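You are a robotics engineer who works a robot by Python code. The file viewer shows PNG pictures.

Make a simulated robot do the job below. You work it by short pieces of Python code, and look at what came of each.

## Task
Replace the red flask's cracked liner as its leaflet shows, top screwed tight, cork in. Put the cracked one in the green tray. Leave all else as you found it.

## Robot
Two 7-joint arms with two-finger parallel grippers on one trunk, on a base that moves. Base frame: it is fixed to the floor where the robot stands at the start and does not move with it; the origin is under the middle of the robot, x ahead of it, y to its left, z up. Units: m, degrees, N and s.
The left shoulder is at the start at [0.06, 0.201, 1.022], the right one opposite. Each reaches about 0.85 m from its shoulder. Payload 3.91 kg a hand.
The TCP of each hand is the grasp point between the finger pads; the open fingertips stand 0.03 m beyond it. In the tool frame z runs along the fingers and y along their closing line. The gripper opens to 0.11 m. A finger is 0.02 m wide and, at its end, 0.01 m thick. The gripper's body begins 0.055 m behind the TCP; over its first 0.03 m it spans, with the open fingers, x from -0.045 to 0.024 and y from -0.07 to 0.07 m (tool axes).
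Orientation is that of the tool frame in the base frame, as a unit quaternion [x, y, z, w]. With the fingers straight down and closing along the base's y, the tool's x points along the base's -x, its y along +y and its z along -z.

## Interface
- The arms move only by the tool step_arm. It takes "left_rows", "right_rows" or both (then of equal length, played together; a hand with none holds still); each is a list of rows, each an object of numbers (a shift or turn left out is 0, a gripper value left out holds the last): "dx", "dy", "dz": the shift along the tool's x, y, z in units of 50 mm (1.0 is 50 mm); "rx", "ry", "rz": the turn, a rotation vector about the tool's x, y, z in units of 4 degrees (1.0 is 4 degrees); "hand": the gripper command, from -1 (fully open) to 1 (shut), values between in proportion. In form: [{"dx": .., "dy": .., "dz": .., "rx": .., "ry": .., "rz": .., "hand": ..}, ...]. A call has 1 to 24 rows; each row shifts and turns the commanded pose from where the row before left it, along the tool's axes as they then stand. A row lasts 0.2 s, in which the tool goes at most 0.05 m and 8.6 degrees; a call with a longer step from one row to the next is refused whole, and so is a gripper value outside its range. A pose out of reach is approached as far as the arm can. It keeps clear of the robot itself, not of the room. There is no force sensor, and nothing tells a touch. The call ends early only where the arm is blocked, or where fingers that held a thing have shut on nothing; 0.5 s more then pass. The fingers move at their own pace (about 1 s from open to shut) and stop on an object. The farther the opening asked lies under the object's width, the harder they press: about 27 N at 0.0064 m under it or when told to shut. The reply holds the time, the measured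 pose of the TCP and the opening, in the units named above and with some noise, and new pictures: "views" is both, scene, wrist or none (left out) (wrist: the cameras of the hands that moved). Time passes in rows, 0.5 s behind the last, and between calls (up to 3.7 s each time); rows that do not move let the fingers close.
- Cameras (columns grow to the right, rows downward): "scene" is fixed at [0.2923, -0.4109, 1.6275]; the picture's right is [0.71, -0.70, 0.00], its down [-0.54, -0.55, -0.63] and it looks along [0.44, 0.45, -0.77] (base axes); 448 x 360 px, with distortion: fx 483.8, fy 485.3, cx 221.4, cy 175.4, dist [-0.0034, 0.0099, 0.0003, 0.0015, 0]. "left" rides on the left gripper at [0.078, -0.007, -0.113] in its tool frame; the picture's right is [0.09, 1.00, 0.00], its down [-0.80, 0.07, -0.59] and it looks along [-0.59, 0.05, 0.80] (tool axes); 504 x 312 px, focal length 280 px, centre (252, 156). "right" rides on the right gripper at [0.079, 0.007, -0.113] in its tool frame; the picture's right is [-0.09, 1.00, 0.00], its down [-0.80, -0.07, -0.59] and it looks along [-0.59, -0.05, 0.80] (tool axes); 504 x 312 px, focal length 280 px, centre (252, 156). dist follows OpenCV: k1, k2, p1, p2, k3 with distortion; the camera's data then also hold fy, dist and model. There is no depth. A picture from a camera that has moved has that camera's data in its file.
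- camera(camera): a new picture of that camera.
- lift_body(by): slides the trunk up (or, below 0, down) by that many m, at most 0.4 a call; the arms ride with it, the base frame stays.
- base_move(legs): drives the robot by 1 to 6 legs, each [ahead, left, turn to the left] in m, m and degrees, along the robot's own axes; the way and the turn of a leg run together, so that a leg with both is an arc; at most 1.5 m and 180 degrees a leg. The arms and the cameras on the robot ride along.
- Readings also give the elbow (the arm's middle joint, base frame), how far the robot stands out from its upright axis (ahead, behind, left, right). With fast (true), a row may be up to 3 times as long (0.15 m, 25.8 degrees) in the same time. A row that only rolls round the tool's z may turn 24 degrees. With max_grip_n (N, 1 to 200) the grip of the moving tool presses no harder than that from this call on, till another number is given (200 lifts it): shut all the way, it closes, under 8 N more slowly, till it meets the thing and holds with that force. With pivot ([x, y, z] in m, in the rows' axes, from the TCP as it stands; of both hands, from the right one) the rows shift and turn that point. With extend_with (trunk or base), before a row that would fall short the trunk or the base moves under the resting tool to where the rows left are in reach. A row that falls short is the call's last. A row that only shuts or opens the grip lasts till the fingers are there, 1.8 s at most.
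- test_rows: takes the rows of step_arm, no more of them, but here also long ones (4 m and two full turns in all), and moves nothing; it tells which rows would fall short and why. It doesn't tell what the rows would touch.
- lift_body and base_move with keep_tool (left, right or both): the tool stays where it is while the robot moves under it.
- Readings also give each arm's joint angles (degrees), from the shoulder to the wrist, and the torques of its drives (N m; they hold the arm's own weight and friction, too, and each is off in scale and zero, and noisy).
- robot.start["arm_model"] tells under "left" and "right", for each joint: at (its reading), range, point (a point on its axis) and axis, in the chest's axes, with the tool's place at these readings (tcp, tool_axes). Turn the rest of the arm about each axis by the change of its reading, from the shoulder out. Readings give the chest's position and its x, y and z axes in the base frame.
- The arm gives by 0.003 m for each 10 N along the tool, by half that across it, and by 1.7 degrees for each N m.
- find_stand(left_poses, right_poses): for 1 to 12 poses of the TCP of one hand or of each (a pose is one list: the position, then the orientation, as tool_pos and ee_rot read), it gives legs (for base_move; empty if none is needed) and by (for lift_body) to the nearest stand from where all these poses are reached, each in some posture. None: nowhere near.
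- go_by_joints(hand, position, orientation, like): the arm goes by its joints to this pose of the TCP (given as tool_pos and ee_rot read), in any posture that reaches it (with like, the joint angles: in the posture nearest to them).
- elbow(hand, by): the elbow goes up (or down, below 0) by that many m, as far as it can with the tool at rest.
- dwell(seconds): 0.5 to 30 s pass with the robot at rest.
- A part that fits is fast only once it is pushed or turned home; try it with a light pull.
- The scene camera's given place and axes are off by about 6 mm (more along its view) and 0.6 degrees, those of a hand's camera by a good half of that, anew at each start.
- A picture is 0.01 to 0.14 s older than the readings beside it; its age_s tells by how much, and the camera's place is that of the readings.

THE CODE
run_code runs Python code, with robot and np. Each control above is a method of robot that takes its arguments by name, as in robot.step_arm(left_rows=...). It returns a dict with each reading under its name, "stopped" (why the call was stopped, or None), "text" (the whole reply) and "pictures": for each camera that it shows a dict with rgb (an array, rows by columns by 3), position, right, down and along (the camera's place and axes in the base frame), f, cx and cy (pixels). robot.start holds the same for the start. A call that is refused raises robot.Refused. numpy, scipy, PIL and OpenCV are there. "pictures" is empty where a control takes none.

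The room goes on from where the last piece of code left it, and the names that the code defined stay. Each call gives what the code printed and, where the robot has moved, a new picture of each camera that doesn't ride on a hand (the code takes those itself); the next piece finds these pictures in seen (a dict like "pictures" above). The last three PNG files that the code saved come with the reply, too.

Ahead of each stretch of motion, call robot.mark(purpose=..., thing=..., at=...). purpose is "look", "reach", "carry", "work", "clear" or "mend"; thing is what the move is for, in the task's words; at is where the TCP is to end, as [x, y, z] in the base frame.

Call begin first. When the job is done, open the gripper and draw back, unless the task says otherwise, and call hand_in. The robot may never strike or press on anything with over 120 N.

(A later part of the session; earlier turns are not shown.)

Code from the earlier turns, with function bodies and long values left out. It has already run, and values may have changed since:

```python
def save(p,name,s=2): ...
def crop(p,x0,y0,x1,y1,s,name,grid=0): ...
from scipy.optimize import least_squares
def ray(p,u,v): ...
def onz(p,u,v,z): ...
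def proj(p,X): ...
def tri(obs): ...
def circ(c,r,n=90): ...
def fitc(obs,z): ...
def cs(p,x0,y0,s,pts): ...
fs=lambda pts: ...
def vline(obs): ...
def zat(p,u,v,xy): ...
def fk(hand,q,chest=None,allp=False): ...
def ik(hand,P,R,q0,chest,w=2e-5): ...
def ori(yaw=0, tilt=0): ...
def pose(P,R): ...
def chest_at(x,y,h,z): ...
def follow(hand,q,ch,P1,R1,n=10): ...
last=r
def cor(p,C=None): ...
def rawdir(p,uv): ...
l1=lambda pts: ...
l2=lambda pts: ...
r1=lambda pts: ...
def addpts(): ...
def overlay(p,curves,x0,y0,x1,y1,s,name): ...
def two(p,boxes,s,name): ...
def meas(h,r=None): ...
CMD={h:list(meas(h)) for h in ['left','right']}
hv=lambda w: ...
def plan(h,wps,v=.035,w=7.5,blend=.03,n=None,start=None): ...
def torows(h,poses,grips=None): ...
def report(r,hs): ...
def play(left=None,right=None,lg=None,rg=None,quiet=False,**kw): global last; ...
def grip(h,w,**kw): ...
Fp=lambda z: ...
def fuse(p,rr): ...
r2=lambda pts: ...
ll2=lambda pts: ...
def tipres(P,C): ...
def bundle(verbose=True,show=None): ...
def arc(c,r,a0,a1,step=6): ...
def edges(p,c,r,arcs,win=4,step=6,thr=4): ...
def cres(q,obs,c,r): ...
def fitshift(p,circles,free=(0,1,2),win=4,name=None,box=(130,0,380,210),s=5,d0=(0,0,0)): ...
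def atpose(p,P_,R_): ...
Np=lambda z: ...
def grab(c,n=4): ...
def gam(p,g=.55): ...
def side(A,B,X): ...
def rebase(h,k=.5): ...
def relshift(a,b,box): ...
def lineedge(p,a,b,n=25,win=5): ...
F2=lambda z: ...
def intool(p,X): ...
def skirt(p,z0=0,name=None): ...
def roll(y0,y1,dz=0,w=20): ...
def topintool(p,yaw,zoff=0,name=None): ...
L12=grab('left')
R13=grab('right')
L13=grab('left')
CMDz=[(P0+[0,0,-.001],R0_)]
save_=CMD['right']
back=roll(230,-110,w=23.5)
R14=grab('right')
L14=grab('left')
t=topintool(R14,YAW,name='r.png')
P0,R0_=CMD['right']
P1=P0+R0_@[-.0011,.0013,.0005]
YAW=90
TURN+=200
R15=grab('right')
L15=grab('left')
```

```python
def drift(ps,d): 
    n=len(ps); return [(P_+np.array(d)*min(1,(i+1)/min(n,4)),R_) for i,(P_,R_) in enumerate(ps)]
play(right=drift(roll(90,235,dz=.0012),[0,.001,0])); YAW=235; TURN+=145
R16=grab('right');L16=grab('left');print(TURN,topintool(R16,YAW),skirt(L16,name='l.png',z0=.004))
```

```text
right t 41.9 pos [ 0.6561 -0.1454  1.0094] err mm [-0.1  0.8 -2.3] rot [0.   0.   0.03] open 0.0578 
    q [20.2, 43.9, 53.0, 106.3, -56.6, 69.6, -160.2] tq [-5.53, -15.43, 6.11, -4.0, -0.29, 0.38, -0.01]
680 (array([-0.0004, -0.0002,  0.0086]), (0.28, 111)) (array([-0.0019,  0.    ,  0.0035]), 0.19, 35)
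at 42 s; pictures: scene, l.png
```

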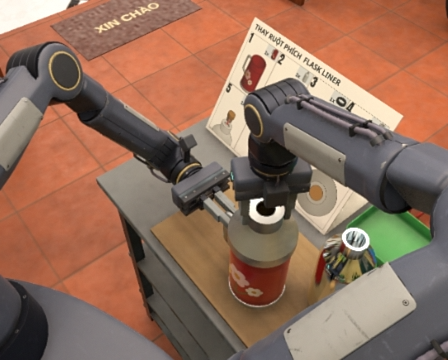

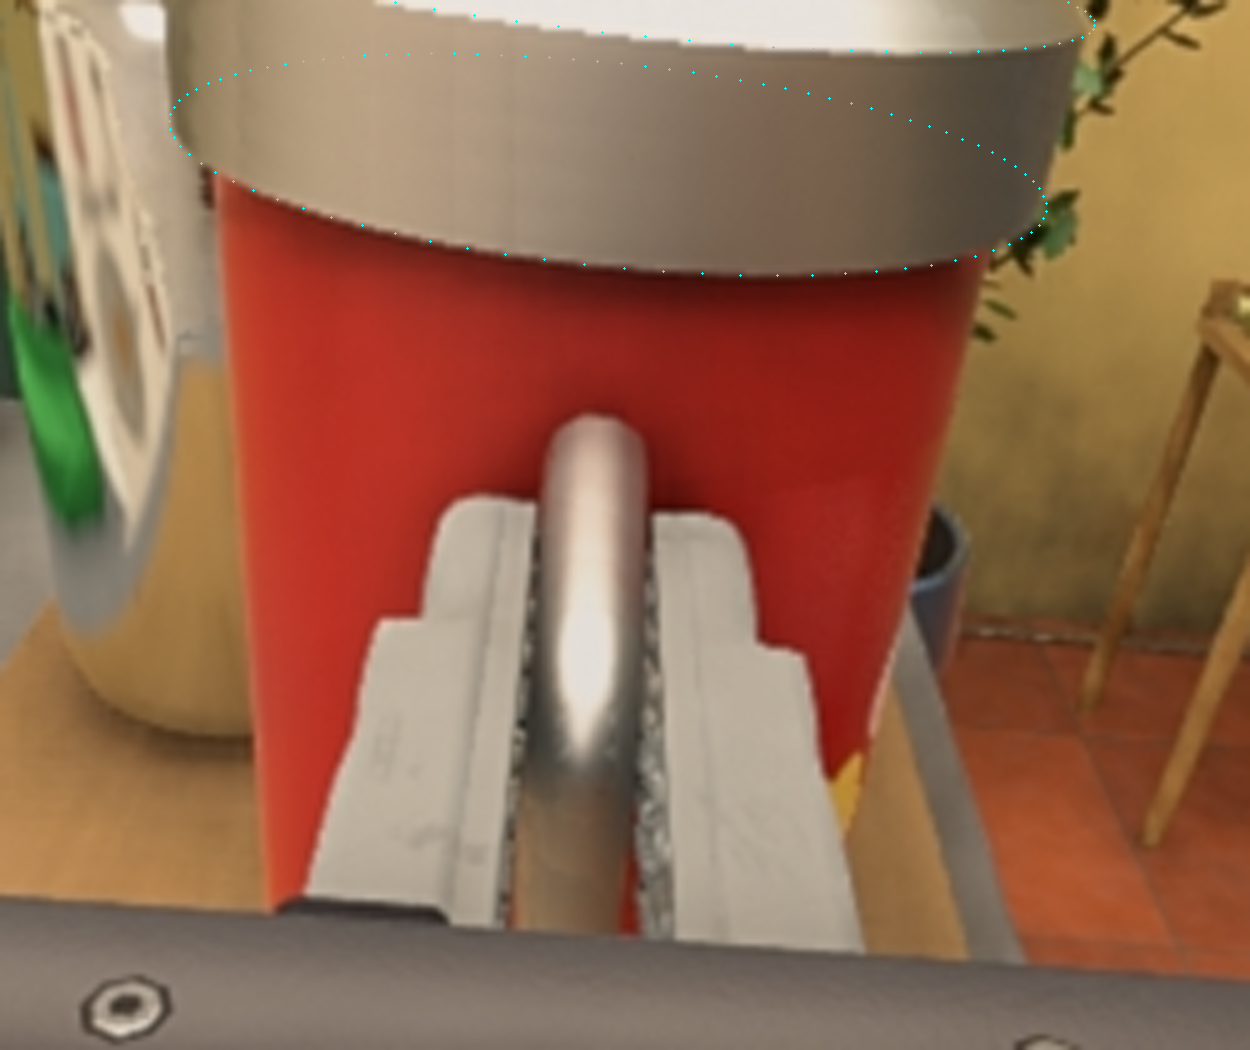

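```python
def rewind(y0,y1,dz):
    P0,R0_=CMD['right']; z=[(P0+[0,0,dz],R0_)]
    s=CMD['right']; CMD['right']=list(z[0]); back=roll(y0,y1,w=23.5); CMD['right']=s
    play(right=z+z+back,rg={1:.076})
    p=grab('right'); t=topintool(p,y1); print('neck in tool',t)
    P0,R0_=CMD['right']; e=t[0]-[-.0005,-.0002,.0088]; assert np.linalg.norm(e)<.005
    P1=P0+R0_@e
    play(right=[(P1,R0_),(P1,R0_)],rg={1:0})
rewind(235,-110,-.002)
play(right=roll(-110,90,dz=.0017+.0025)); YAW=90; TURN+=200
R17=grab('right');L17=grab('left');print(TURN,topintool(R17,YAW),skirt(L17,name='l.png',z0=.006))
```

```text
right t 46.5 pos [ 0.656  -0.146   1.0099] err mm [-0.2  0.2  0.2] rot [-0.23  0.12 -0.36] open 0.0758 
    q [-31.7, 32.9, -17.8, 106.0, -13.1, 48.9, 150.6] tq [-4.18, -10.85, 1.43, -4.68, -0.1, -0.01, 0.04]
neck in tool (array([-0.0002, -0.0009,  0.01  ]), (0.26, 107))
right t 47.8 pos [ 0.6551 -0.1451  1.0082] err mm [-0.6  0.6 -0.3] rot [-0.38  0.15 -0.2 ] open 0.059 
    q [-31.9, 33.1, -17.8, 106.1, -13.2, 48.7, 150.8] tq [-4.61, -10.04, 1.66, -3.72, 0.19, 0.07, 0.09]
right t 50.7 pos [ 0.6561 -0.1437  1.0094] err mm [ 0.4  2.  -3.3] rot [0.08 0.08 0.16] open 0.059 
    q [2.5, 34.4, 27.2, 106.1, -40.6, 58.0, -26.9] tq [-4.13, -15.38, 3.64, -3.87, -0.17, 1.09, 0.0]
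880 (array([-0.0004, -0.0002,  0.0084]), (0.36, 110)) (array([-0.0021,  0.    ,  0.0053]), 0.15, 33)
at 51 s; pictures: scene, l.png
```

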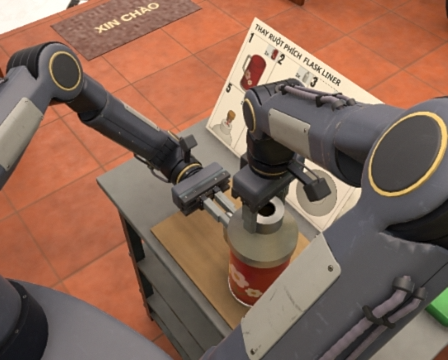

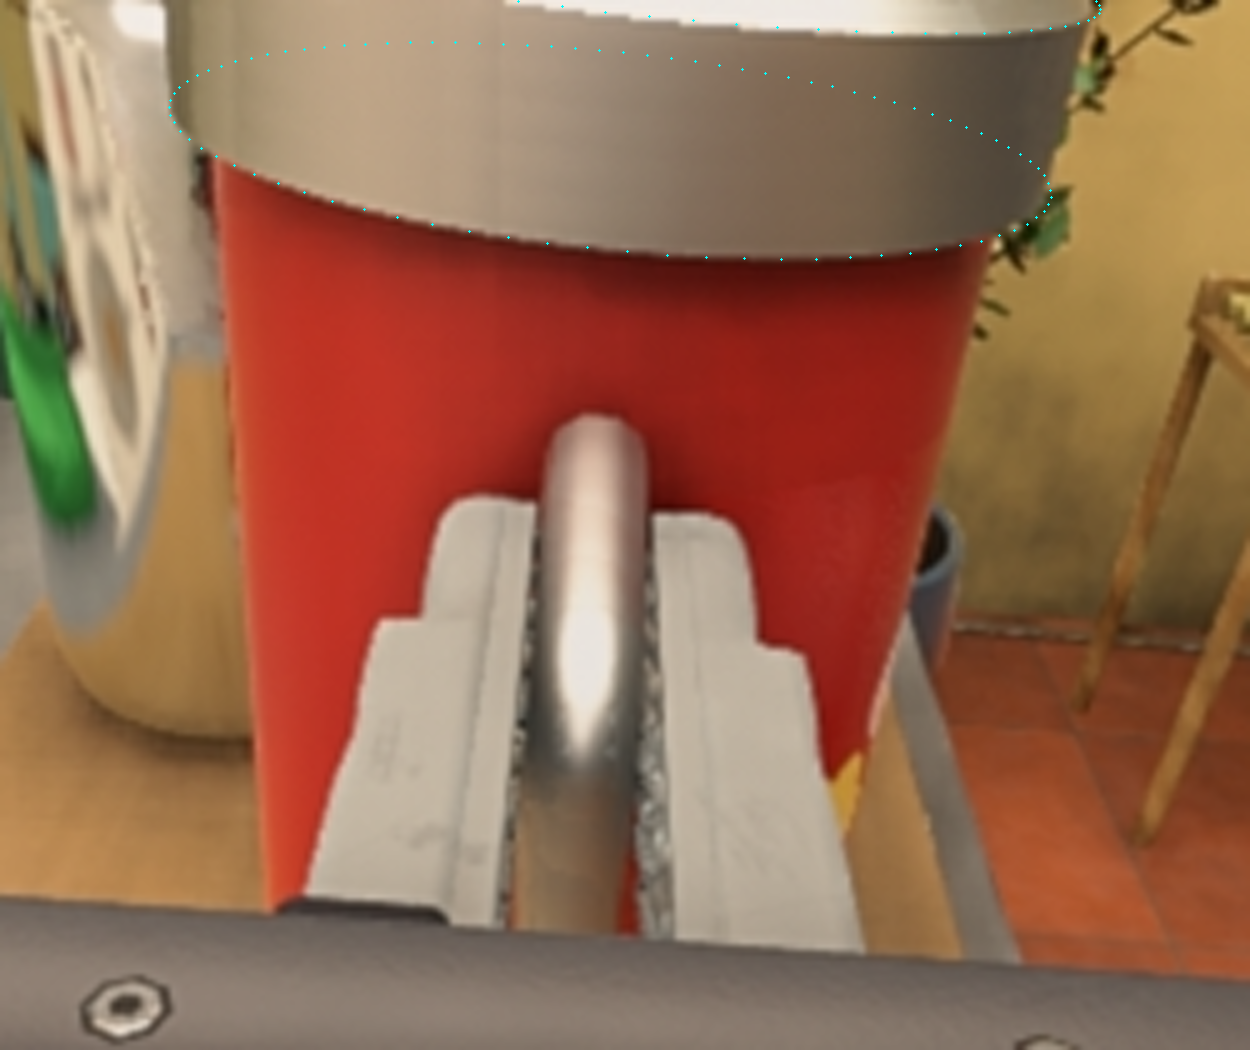

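```python
def free_now(name='l.png'):
    p=grab('left'); exp=-.0022+TURN/360*.00305
    s=skirt(p,name=name,z0=exp+.001); print(TURN,'exp',round(exp,4),s); return s[0][2]-exp>.0008
play(right=roll(90,135,dz=.0004)); YAW=135; TURN+=45
if not free_now():
    play(right=roll(135,235,dz=.0008)); YAW=235; TURN+=100
    print(free_now())
```

```text
right t 51.9 pos [ 0.6545 -0.1455  1.0137] err mm [-1.2  0.2  0.6] rot [-0.11  0.04 -0.13] open 0.059 
    q [8.2, 36.2, 35.4, 105.9, -45.1, 61.5, -68.3] tq [-4.29, -12.89, 3.77, -3.59, -0.22, 0.26, 0.12]
925 exp 0.0056 (array([-0.0007,  0.    ,  0.0084]), 0.17, 24)
at 52 s; pictures: scene, l.png
```

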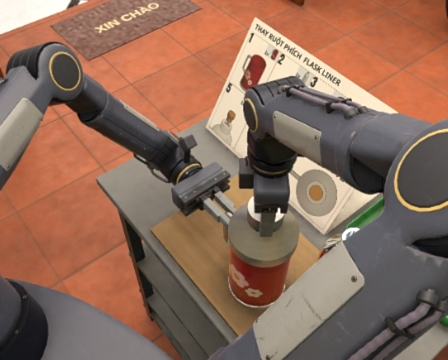

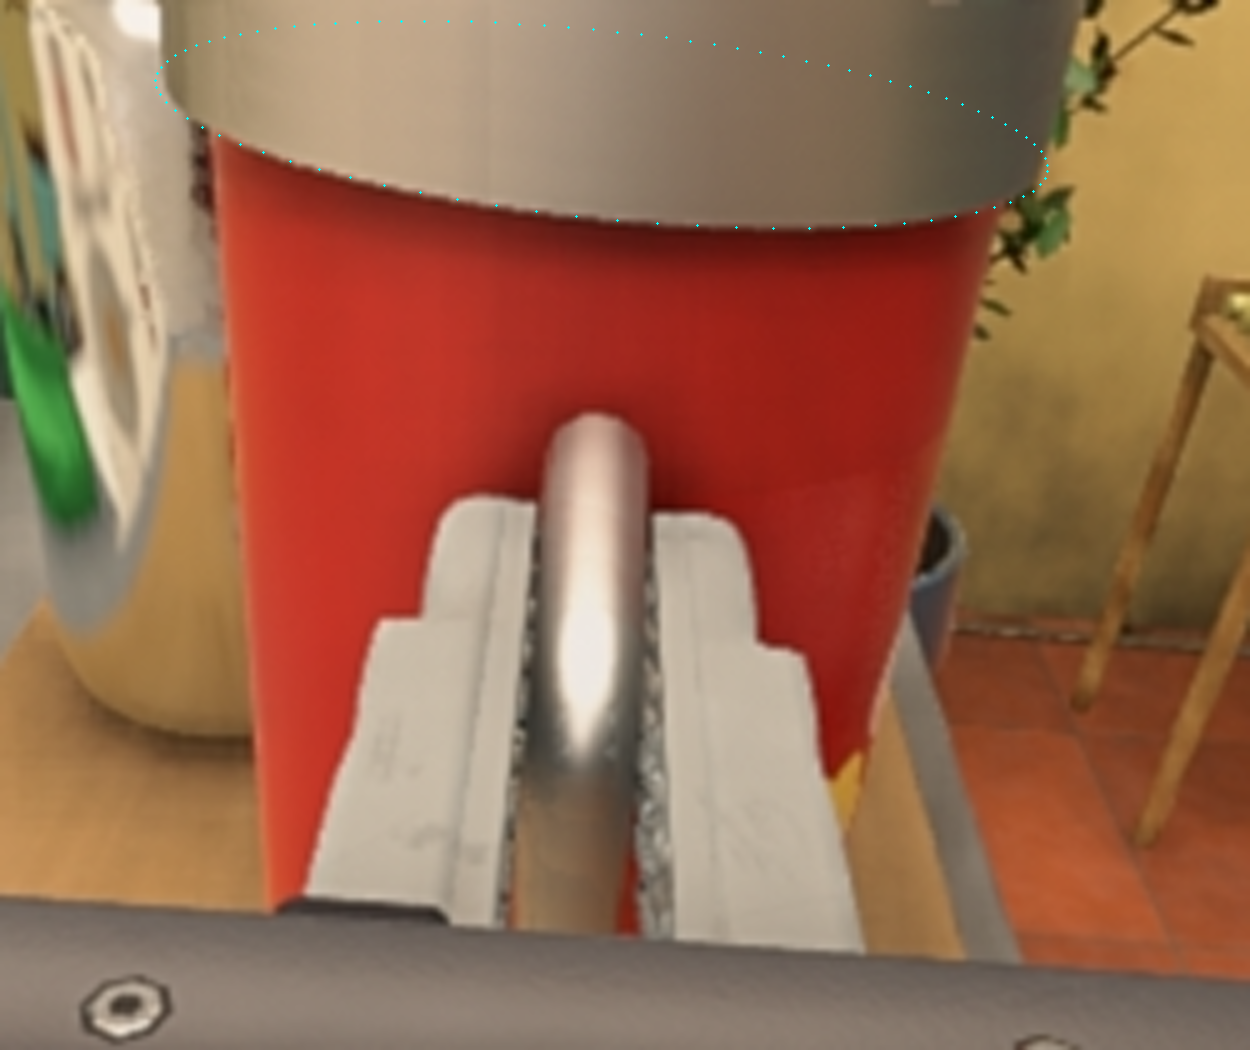

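```python
TOPFREE=[CMD['right'][0].copy(),CMD['right'][1].copy()]; print(TOPFREE)
robot.mark(purpose='carry',thing="flask's top",at=[.70,-.398,.836])
P0=CMD['right'][0]
play(right=plan('right',[(P0+[-.001,0,.02],None),(P0+[-.001,0,.102],None)],v=.02))
S18=grab('scene',8);L18=grab('left');R18=grab('right');save(L18,'l.png');save(R18,'r.png');crop(S18,200,130,330,310,6,'s.png',10)
```

```text
[array([ 0.6557, -0.1457,  1.0131]), array([[ 0.7071, -0.7071,  0.    ],
       [-0.7071, -0.7071,  0.    ],
       [ 0.    ,  0.    , -1.    ]])]
right t 53.5 pos [ 0.6549 -0.1423  1.1149] err mm [ 0.2  3.4 -0.2] rot [-0.3  -0.12 -0.18] open 0.059 
    q [6.4, 27.7, 40.1, 97.2, -35.9, 76.2, -74.3] tq [-4.19, -11.7, 3.83, -5.2, 0.0, 0.11, 0.06]
at 54 s; pictures: scene, l.png, r.png, s.png
```

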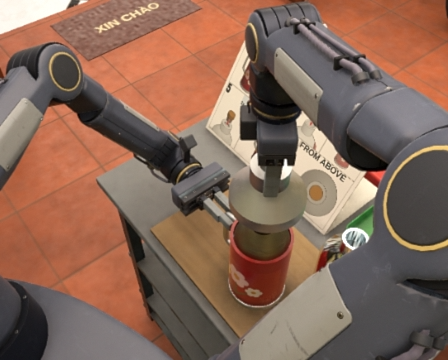

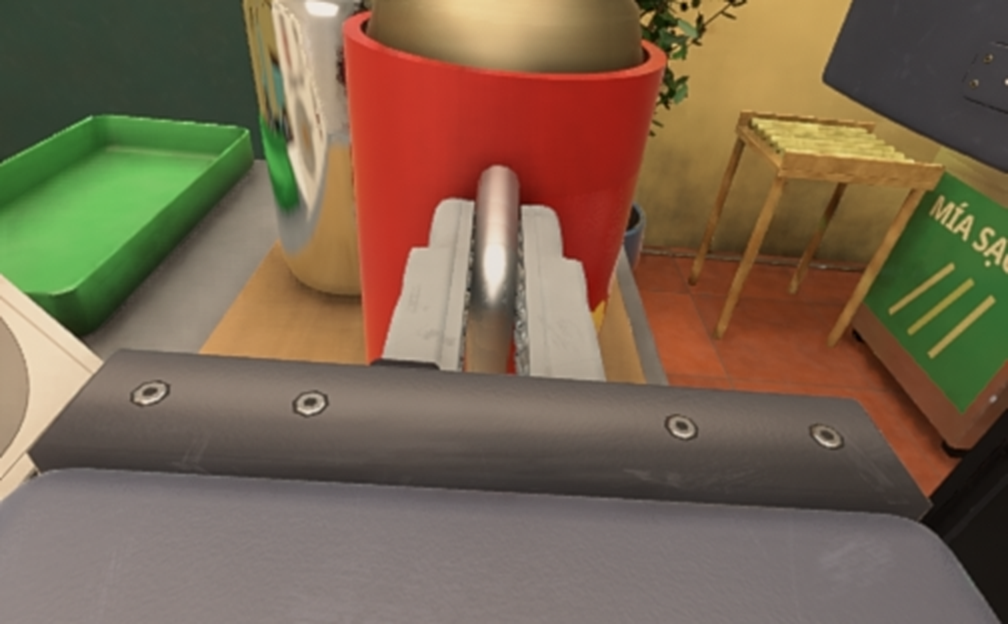

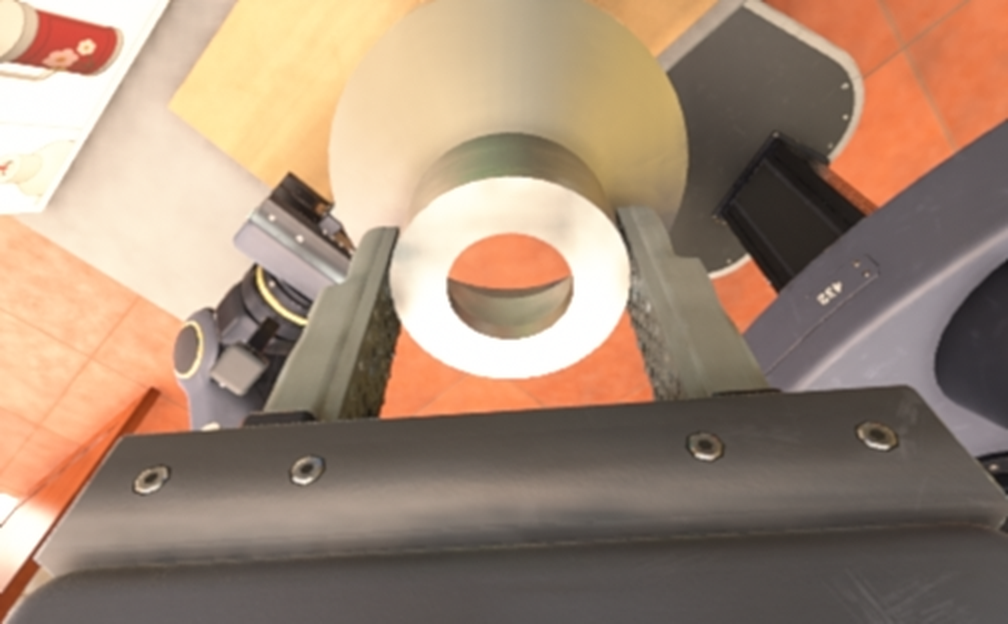

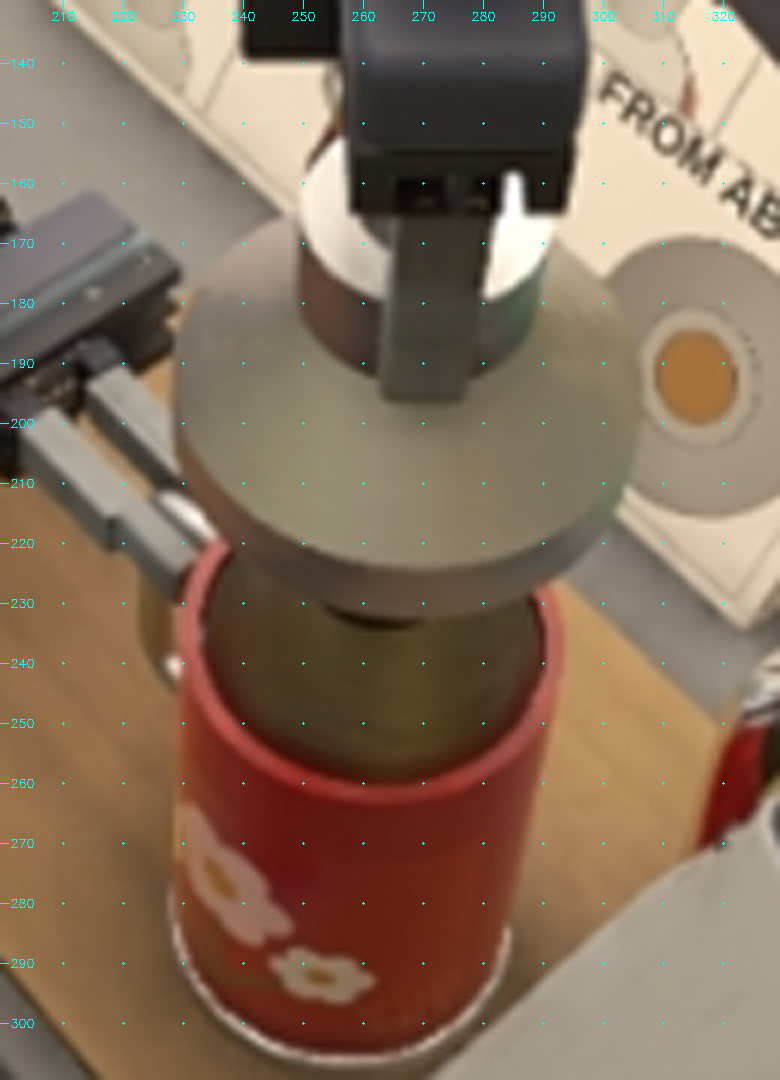

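```python
rebase('right')
TP=np.array([.675,-.392])
pR=plan('right',[([.66,-.30,1.115],ori(92)),([*TP,1.10],ori(72)),([*TP,.845],ori(68))],blend=.04,v=.04)
print(len(pR),robot.test_rows(right_rows=torows('right',pR))['text'])
play(right=pR)
S19=grab('scene',8);R19=grab('right');save(R19,'r.png');crop(S19,200,170,330,310,7,'s.png',10)
```

```text
17 every row is in reach
right t 57.9 pos [ 0.6735 -0.3929  0.8441] err mm [-1.5 -0.9 -0.9] rot [-0.25 -0.03 -0.02] open 0.059 
    q [31.7, 39.6, 5.8, 112.6, -52.3, 27.9, -33.6] tq [-4.58, -14.58, 2.5, -2.26, 0.05, 0.11, 0.15]
at 58 s; pictures: scene, r.png, s.png
```

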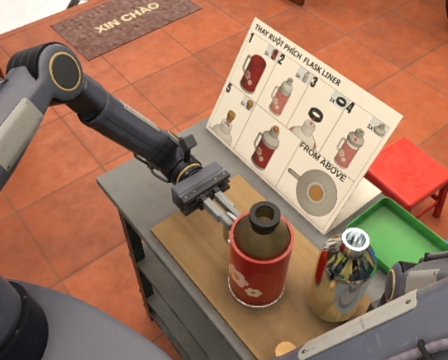

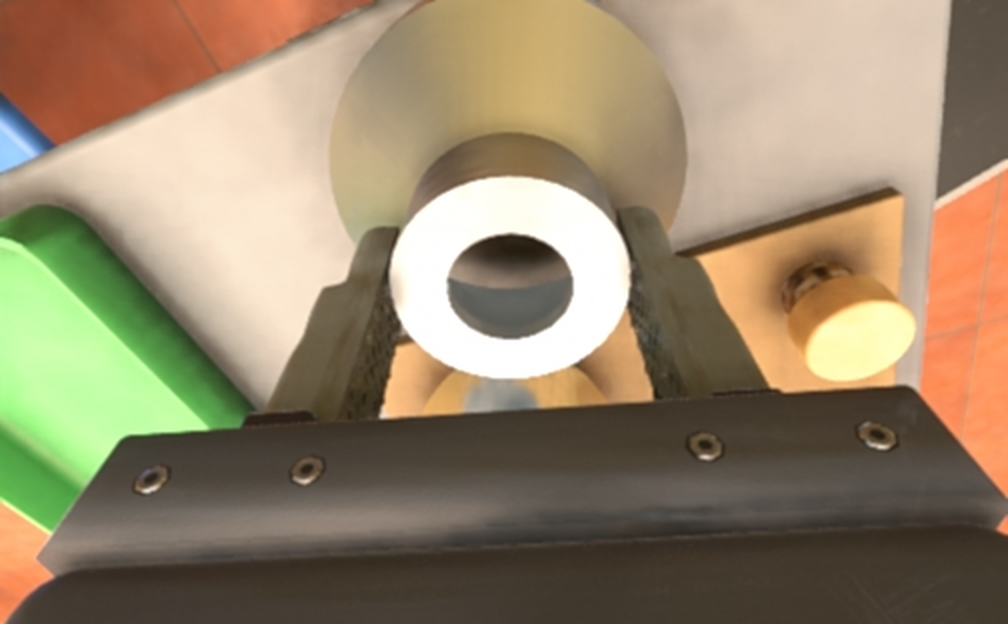

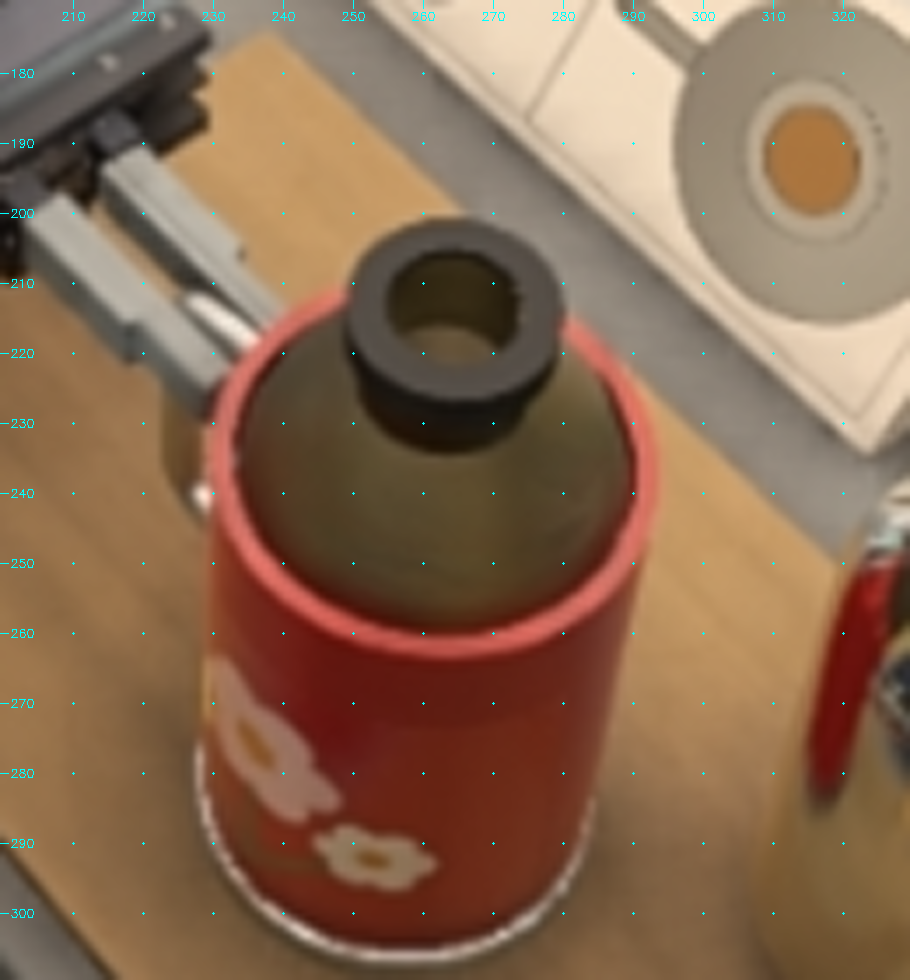

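```python
c=cor(R19)
for n,u,v,z in [('board top edge',345,128.5,.745),('board corner',451,96.5,.745),('board edge',201,173,.745),('table edge',0,88,.741),('table edge',185,3,.741)]:
    X=onz(c,u,v,z); print(n,X)
print(zat(c,446,93,onz(c,451,96.5,.745)[:2]))
cS=cor(S19)
s7=lambda pts:[(cS,u,v) for _,u,v in cs(S19,200,170,7,pts)]
ringS=s7([(346,310),(563,310),(455,218),(455,401),(378,376),(532,375),(380,244),(530,244)])
for z in [.98,.985,.99,.995]: print(z,fitc(ringS,z))
print('ring inner',fitc(s7([(386,308),(521,308),(453,251),(453,365)]),.988))
for z in [.92,.925,.93,.935]: print(z,fitc(s7([(213,470),(658,470),(440,659),(280,603),(590,605),(290,322),(610,345)]),z),fitc(s7([(233,465),(637,465),(440,637),(295,585),(578,590)]),z))
print('skirt via L',fitshift(L18,[(F2(.925),.054,[(15,155)])],free=(0,2),win=7))
crop(gam(S19),240,195,290,245,18,'s.png',5)
crop(R19,370,80,480,200,8,'r.png',10)
```

```text
board top edge [ 0.6253 -0.3152  0.745 ]
board corner [ 0.5413 -0.3054  0.745 ]
board edge [ 0.7633 -0.3302  0.745 ]
table edge [ 0.8592 -0.475   0.741 ]
table edge [ 0.6933 -0.4573  0.741 ]
[ 0.5413 -0.3054  0.738 ]
0.98 (array([ 0.6601, -0.142 ,  0.0256]), np.float64(0.0009325290897289826))
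0.985 (array([ 0.6572, -0.1441,  0.0254]), np.float64(0.0009253065538121323))
0.99 (array([ 0.6543, -0.1462,  0.0252]), np.float64(0.0009180840178904595))
0.995 (array([ 0.6514, -0.1483,  0.025 ]), np.float64(0.000910861482112623))
ring inner (array([ 0.6555, -0.145 ,  0.0157]), np.float64(0.000235636295142172))
0.92 (array([ 0.6577, -0.1435,  0.055 ]), np.float64(0.00193691683041039)) (array([ 0.6575, -0.143 ,  0.0496]), np.float64(0.00041192133069833936))
0.925 (array([ 0.6551, -0.1455,  0.0546]), np.float64(0.0019231909076578152)) (array([ 0.6549, -0.145 ,  0.0493]), np.float64(0.00040900225836380116))
0.93 (array([ 0.6525, -0.1474,  0.0542]), np.float64(0.001909464984417228)) (array([ 0.6522, -0.1469,  0.0489]), np.float64(0.00040608318600346416))
0.935 (array([ 0.6499, -0.1493,  0.0538]), np.float64(0.0018957390615564826)) (array([ 0.6496, -0.1488,  0.0486]), np.float64(0.0004031641136235109))
skirt via L (array([-0.0001,  0.    , -0.0022]), 0.29, 20)
at 58 s; pictures: s.png, r.png
```

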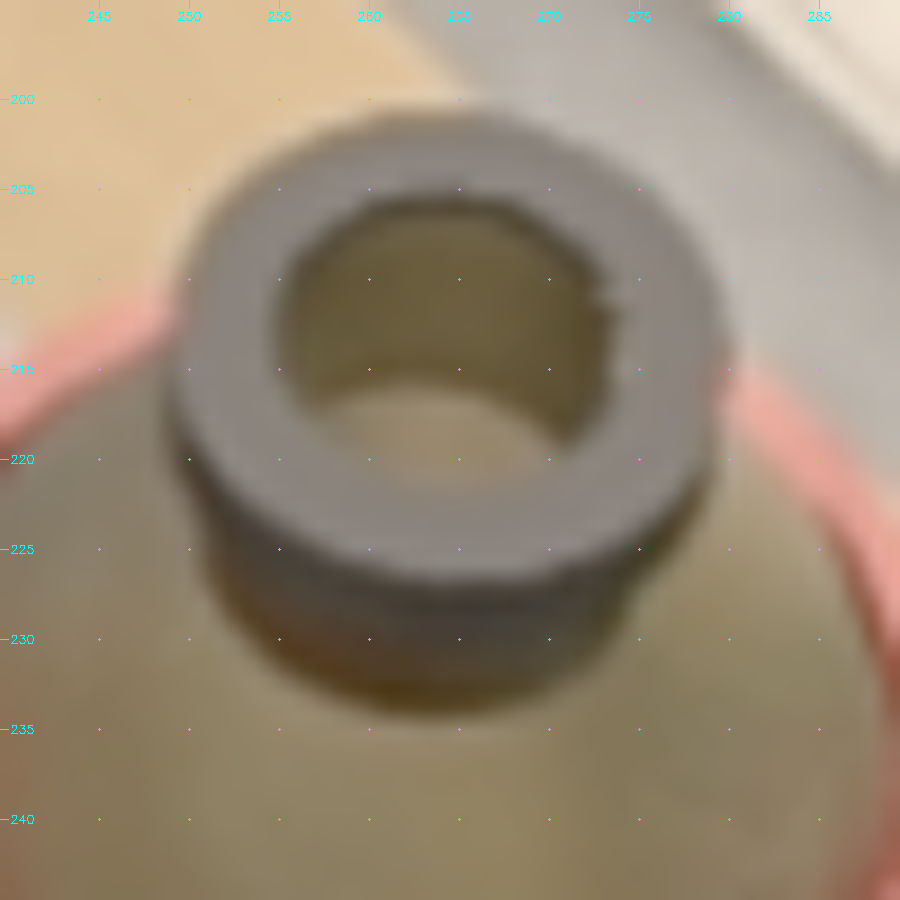

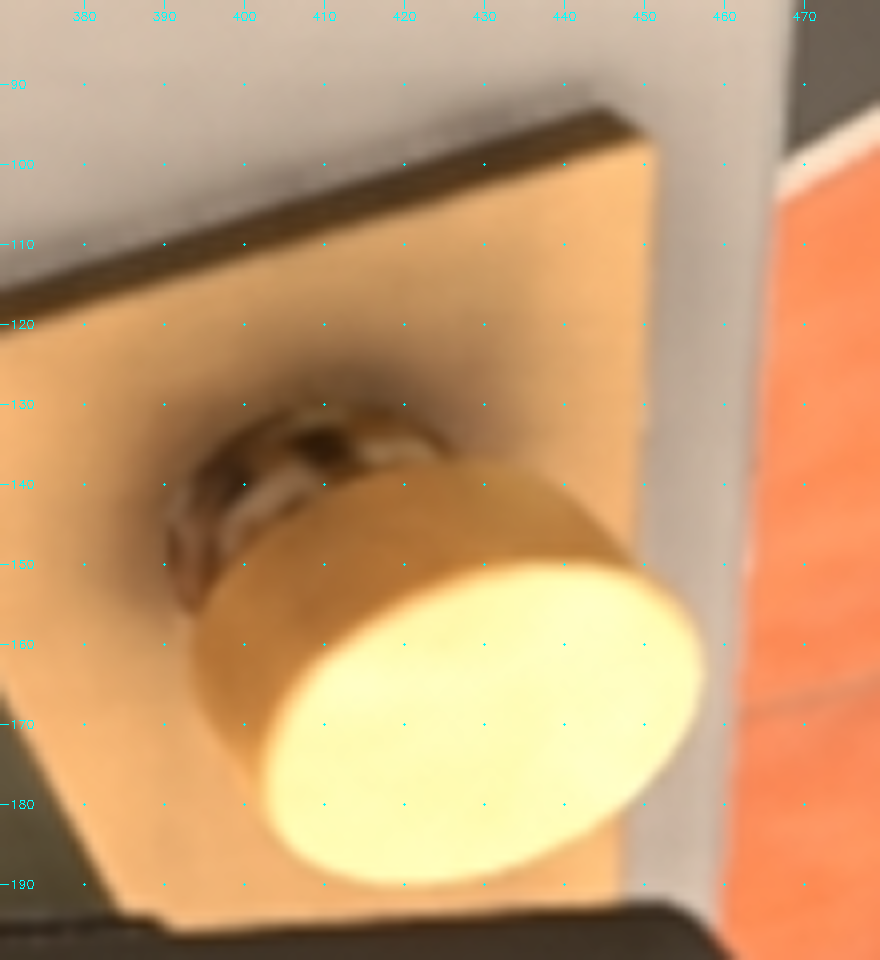

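```python
TP=np.array([.675,-.389])
play(right=plan('right',[([*TP,.8315],None)],v=.008))
R20=grab('right');print(relshift(R19,R20,(215,105,295,180)),relshift(R19,R20,(395,135,460,192)))
crop(R20,130,0,380,210,4,'r.png')
```

```text
right t 59.1 pos [ 0.673 -0.389  0.832] err mm [-2.   0.   0.5] rot [-0.25 -0.03 -0.02] open 0.059 
    q [30.5, 42.0, 4.3, 111.9, -53.8, 26.2, -31.7] tq [-4.08, -14.31, 2.4, -1.83, 0.0, 0.0, 0.06]
(array([0.02, 0.3 ], dtype=float32), 0.81) (array([-34.78,  28.11], dtype=float32), 0.16)
at 59 s; pictures: scene, r.png
```

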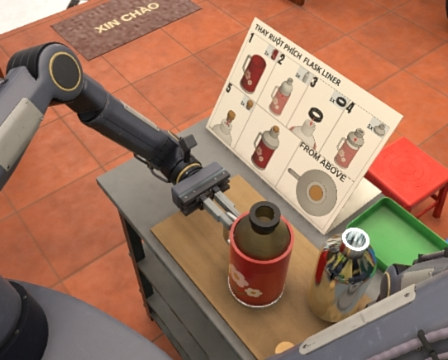

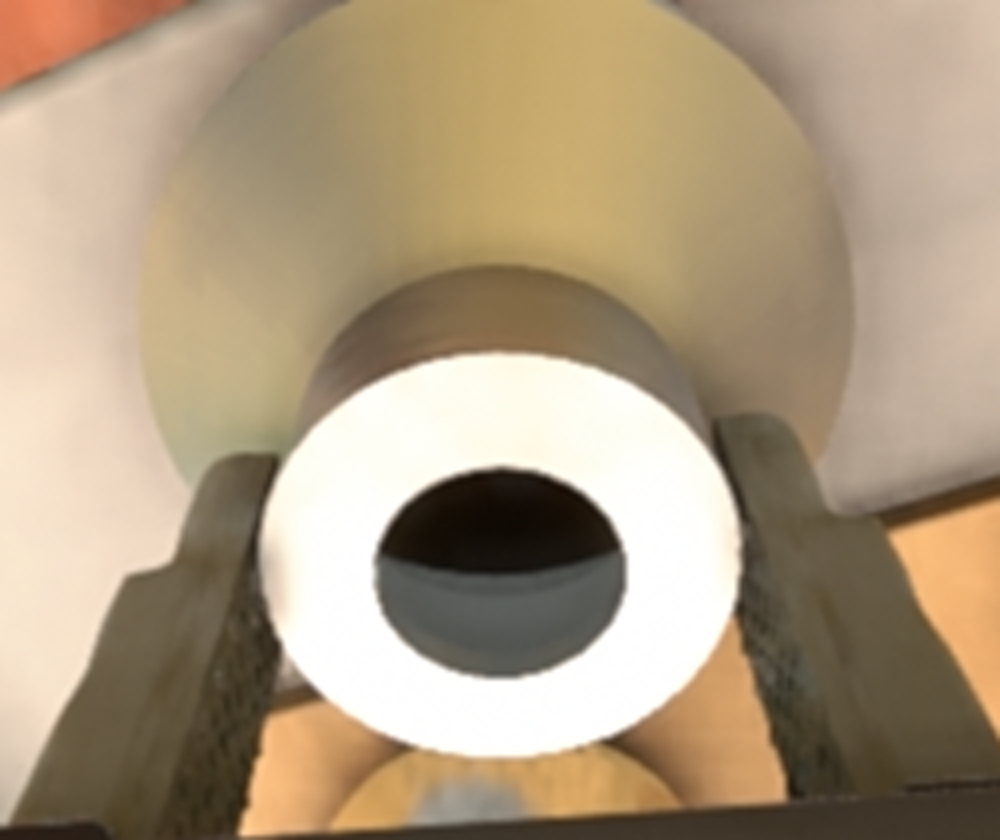

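```python
play(right=[(np.array([*TP,.8297]),CMD['right'][1])])
print(topintool(grab('right'),68))
robot.mark(purpose='clear',thing="flask's top",at=[*map(float,TP),.90])
grip('right',.078)
print(topintool(grab('right'),68))
TOPPOSE=[CMD['right'][0].copy(),CMD['right'][1].copy()]
rebase('right')
FX=np.array([.6555,-.1445])
robot.mark(purpose='reach',thing="black ring",at=[*map(float,FX),1.006])
pR=plan('right',[([*TP,1.06],ori(62)),([*FX,1.042],ori(60))],blend=.1,v=.045)
play(right=pR,rg={6:.072})
R21=grab('right');S21=grab('scene');crop(gam(R21,.8),150,0,360,190,6,'r.png',10)
```

```text
right t 59.6 pos [ 0.6745 -0.3898  0.8296] err mm [-0.5 -0.8 -0.1] rot [-0.32  0.06  0.08] open 0.059 
    q [30.5, 42.3, 4.2, 111.7, -53.8, 26.1, -31.7] tq [-4.17, -14.07, 2.32, -1.71, -0.05, 0.07, 0.17]
(array([-0.0002, -0.0002,  0.0082]), (0.28, 111))
right t 60.3 pos [ 0.6743 -0.3888  0.8279] err mm [-0.7  0.2 -1.8] rot [ 0.    0.   -0.02] open 0.0782 
    q [30.8, 42.5, 4.4, 111.6, -53.7, 26.0, -31.9] tq [-4.45, -14.92, 2.08, -1.23, -0.1, -0.07, 0.13]
(array([ 0.0003, -0.0002,  0.0074]), (0.28, 109))
right t 63.4 pos [ 0.6552 -0.1437  1.0452] err mm [-0.3  0.8  3.2] rot [-0.06  0.1   0.  ] open 0.0718 
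    q [0.2, 30.6, 26.6, 103.7, -36.0, 62.6, 0.0] tq [-4.03, -12.5, 3.82, -4.18, 0.09, -0.08, 0.07]
at 63 s; pictures: scene, r.png
```

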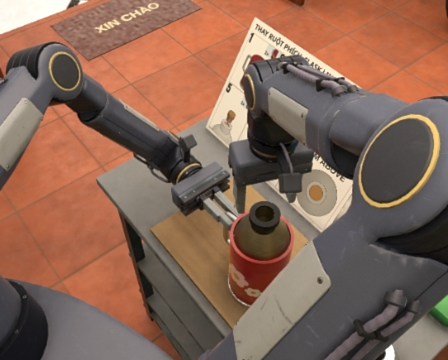

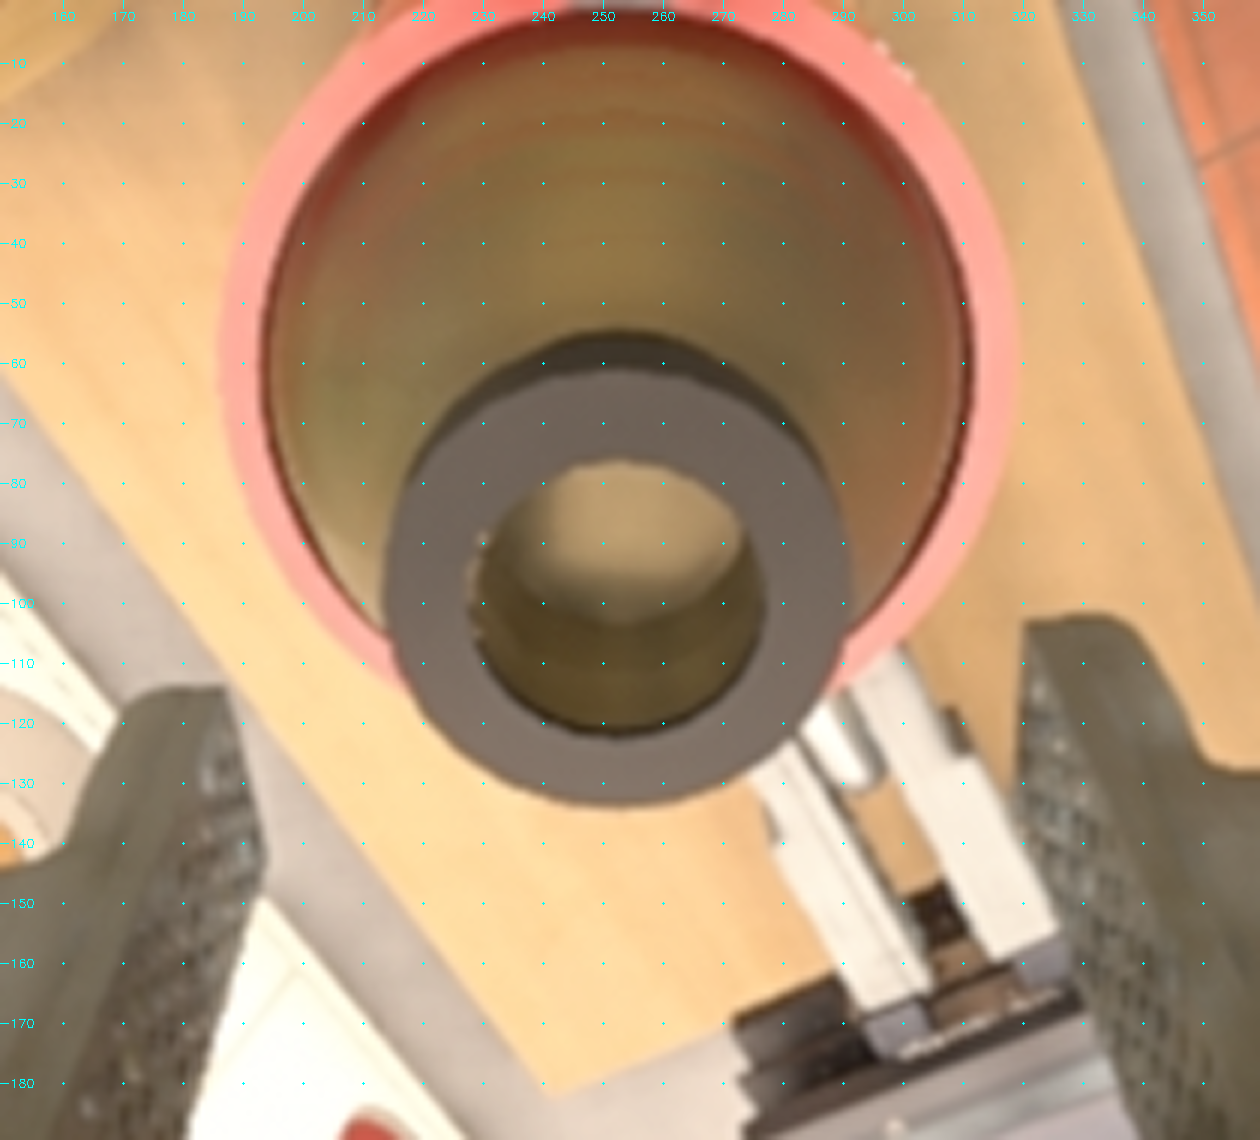

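```python
def fitcirc(obs,c,r,fix={},win=5):
    x=np.r_[c,r]; fr=[i for i in range(4) if i not in fix]
    for i,v in fix.items(): x[i]=v
    for w_ in (win,2.5,2):
        E=[(cor(p),edges(p,x[:3],x[3],a,w_ if p['cam']!='scene' else 2,thr=2)) for p,a in obs]
        def f(y):
            z=x.copy(); z[fr]=y; return np.concatenate([cres(q,e,z[:3],z[3]) for q,e in E])
        o=least_squares(f,x[fr],loss='cauchy',f_scale=.5,x_scale=.002); x[fr]=o.x
    return x,round(float(np.median(np.abs(o.fun))),2),len(o.fun)
R21m=atpose(R21,(CMD['right'][0]+meas('right')[0])/2,CMD['right'][1])
print('ring out',fitcirc([(R21m,[(0,360)]),(S21,[(0,360)])],F2(.988),.0253))
print('ring in',fitcirc([(R21m,[(0,360)]),(S21,[(0,360)])],F2(.988),.016))
print('rim out',fitcirc([(R21m,[(115,365)]),(S21,[(110,340)])],F2(.925),.0545))
print('rim in',fitcirc([(R21m,[(120,360)]),(S21,[(110,340)])],F2(.925),.049))
print('ring axis=rim axis')
for z in [.984,.988,.992]: print(fitcirc([(R21m,[(0,360)])],F2(z),.0253,fix={2:z}))
for z in [.922,.926,.930]: print(fitcirc([(R21m,[(120,360)])],F2(z),.049,fix={2:z}))
x=fitcirc([(R21m,[(0,360)])],F2(.988),.0253,fix={2:.988})[0]
overlay(gam(R21m,.6),[arc(x[:3]-[0,0,h],x[3],150,330,3) for h in (0,.006,.010,.014)],205,45,300,110,12,'r.png')
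xs=fitcirc([(S19,[(0,360)])],F2(.988),.0253,fix={2:.988})[0]
overlay(gam(S19,.5),[arc(xs[:3]-[0,0,h],xs[3],120,310,3) for h in (0,.006,.010,.014)],240,195,290,245,18,'s.png')
```

```text
ring out (array([ 0.6553, -0.1458,  0.9885,  0.025 ]), 0.21, 115)
ring in (array([ 0.6551, -0.1459,  0.9893,  0.0156]), 0.26, 121)
rim out (array([ 0.6556, -0.1446,  0.9236,  0.0545]), 0.04, 63)
rim in (array([ 0.6561, -0.1443,  0.9229,  0.0491]), 0.02, 75)
ring axis=rim axis
(array([ 0.6565, -0.1442,  0.984 ,  0.0256]), 0.05, 59)
(array([ 0.6554, -0.1457,  0.988 ,  0.025 ]), 0.06, 59)
(array([ 0.6544, -0.1472,  0.992 ,  0.0244]), 0.12, 59)
(array([ 0.6562, -0.1443,  0.922 ,  0.0491]), 0.02, 36)
(array([ 0.6554, -0.1454,  0.926 ,  0.0483]), 0.02, 36)
(array([ 0.6546, -0.1465,  0.93  ,  0.0474]), 0.02, 36)
at 63 s; pictures: r.png, s.png
```

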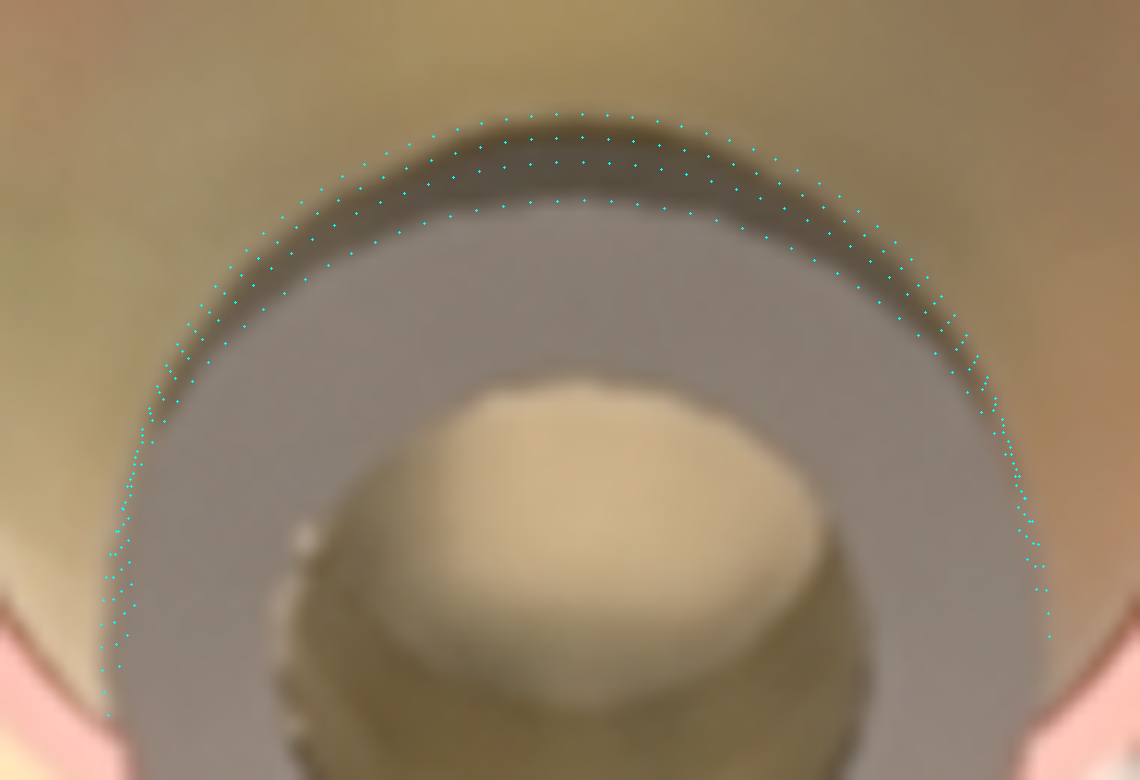

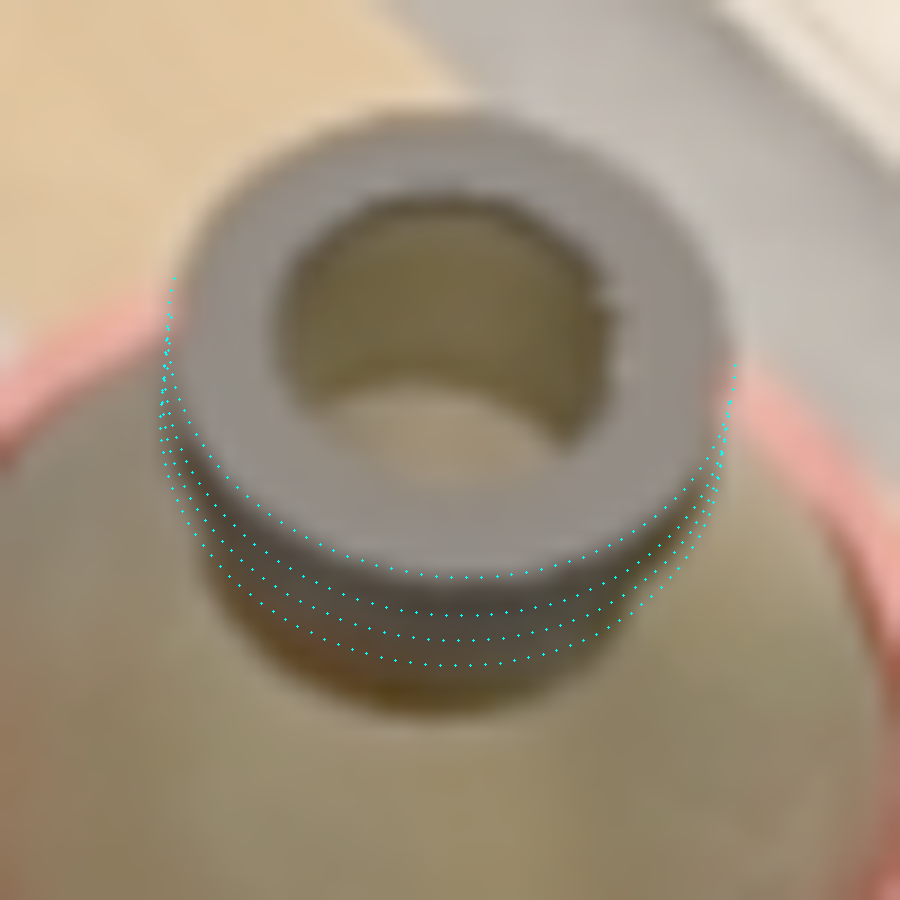

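```python
rebase('right')
G=np.array([.6555,-.1455,1.009])
play(right=plan('right',[(G,ori(60))],v=.018),rg={1:.066})
def ringintool(p,yaw,dz=.021,name=None,full=False):
    P_=p['tp'][0]; c=P_-[0,0,dz]; a=yaw+180
    d=fitshift(p,[(c,.025,[(0,360)] if full else [(a-60,a+60),(a+120,a+240)]),(c,.0157,[(0,360)])],name=name,win=6,box=(170,50,340,200),s=6); return intool(p,c+d[0]),d[1:]
R22=grab('right'); t=ringintool(R22,60,full=True); print(t)
e=t[0]-[-.0004,-.0002,.021]; assert np.linalg.norm(e)<.005
P0,R0_=CMD['right'];P1=P0+R0_@e
play(right=[(P1,R0_),(P1,R0_)],rg={1:0})
R23=grab('right');L23=grab('left');print(ringintool(R23,60)); RINGPOSE=[P1.copy(),R0_.copy()]
robot.mark(purpose='work',thing="black ring",at=list(map(float,P1+[0,0,.03])))
play(right=plan('right',[(P1+[0,0,.025],None)],v=.008))
R24=grab('right');L24=grab('left');S24=grab('scene');print(ringintool(R24,60,name='r.png'));crop(gam(S24,.7),200,150,330,290,7,'s.png',10);save(L24,'l.png')
```

```text
right t 64.7 pos [ 0.6551 -0.145   1.0079] err mm [-0.4  0.5 -1.1] rot [-0.06  0.1   0.  ] open 0.066 
    q [0.6, 33.9, 24.3, 106.2, -39.0, 57.0, 1.7] tq [-5.05, -12.91, 3.61, -3.66, 0.0, -0.06, 0.17]
(array([-0.0013,  0.0004,  0.0194]), (0.04, 120))
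right t 66.2 pos [ 0.6538 -0.1447  1.0109] err mm [-1.6 -0.3  0.3] rot [-0.2  -0.11  0.  ] open 0.0469 
    q [0.1, 33.9, 24.2, 106.1, -39.1, 57.5, 2.2] tq [-4.56, -11.49, 3.13, -3.62, 0.07, 0.07, 0.09]
(array([-0.0004, -0.0001,  0.0206]), (0.03, 102))
right t 68.1 pos [ 0.6559 -0.1448  1.0355] err mm [ 0.5 -0.4 -0.1] rot [-0.2  -0.11  0.  ] open 0.0469 
    q [-0.3, 31.6, 25.4, 104.3, -36.8, 61.1, 0.6] tq [-4.64, -11.78, 3.49, -4.25, -0.03, 0.02, 0.08]
(array([-0.0006, -0.0001,  0.0209]), (0.34, 91))
at 68 s; pictures: scene, r.png, s.png, l.png
```

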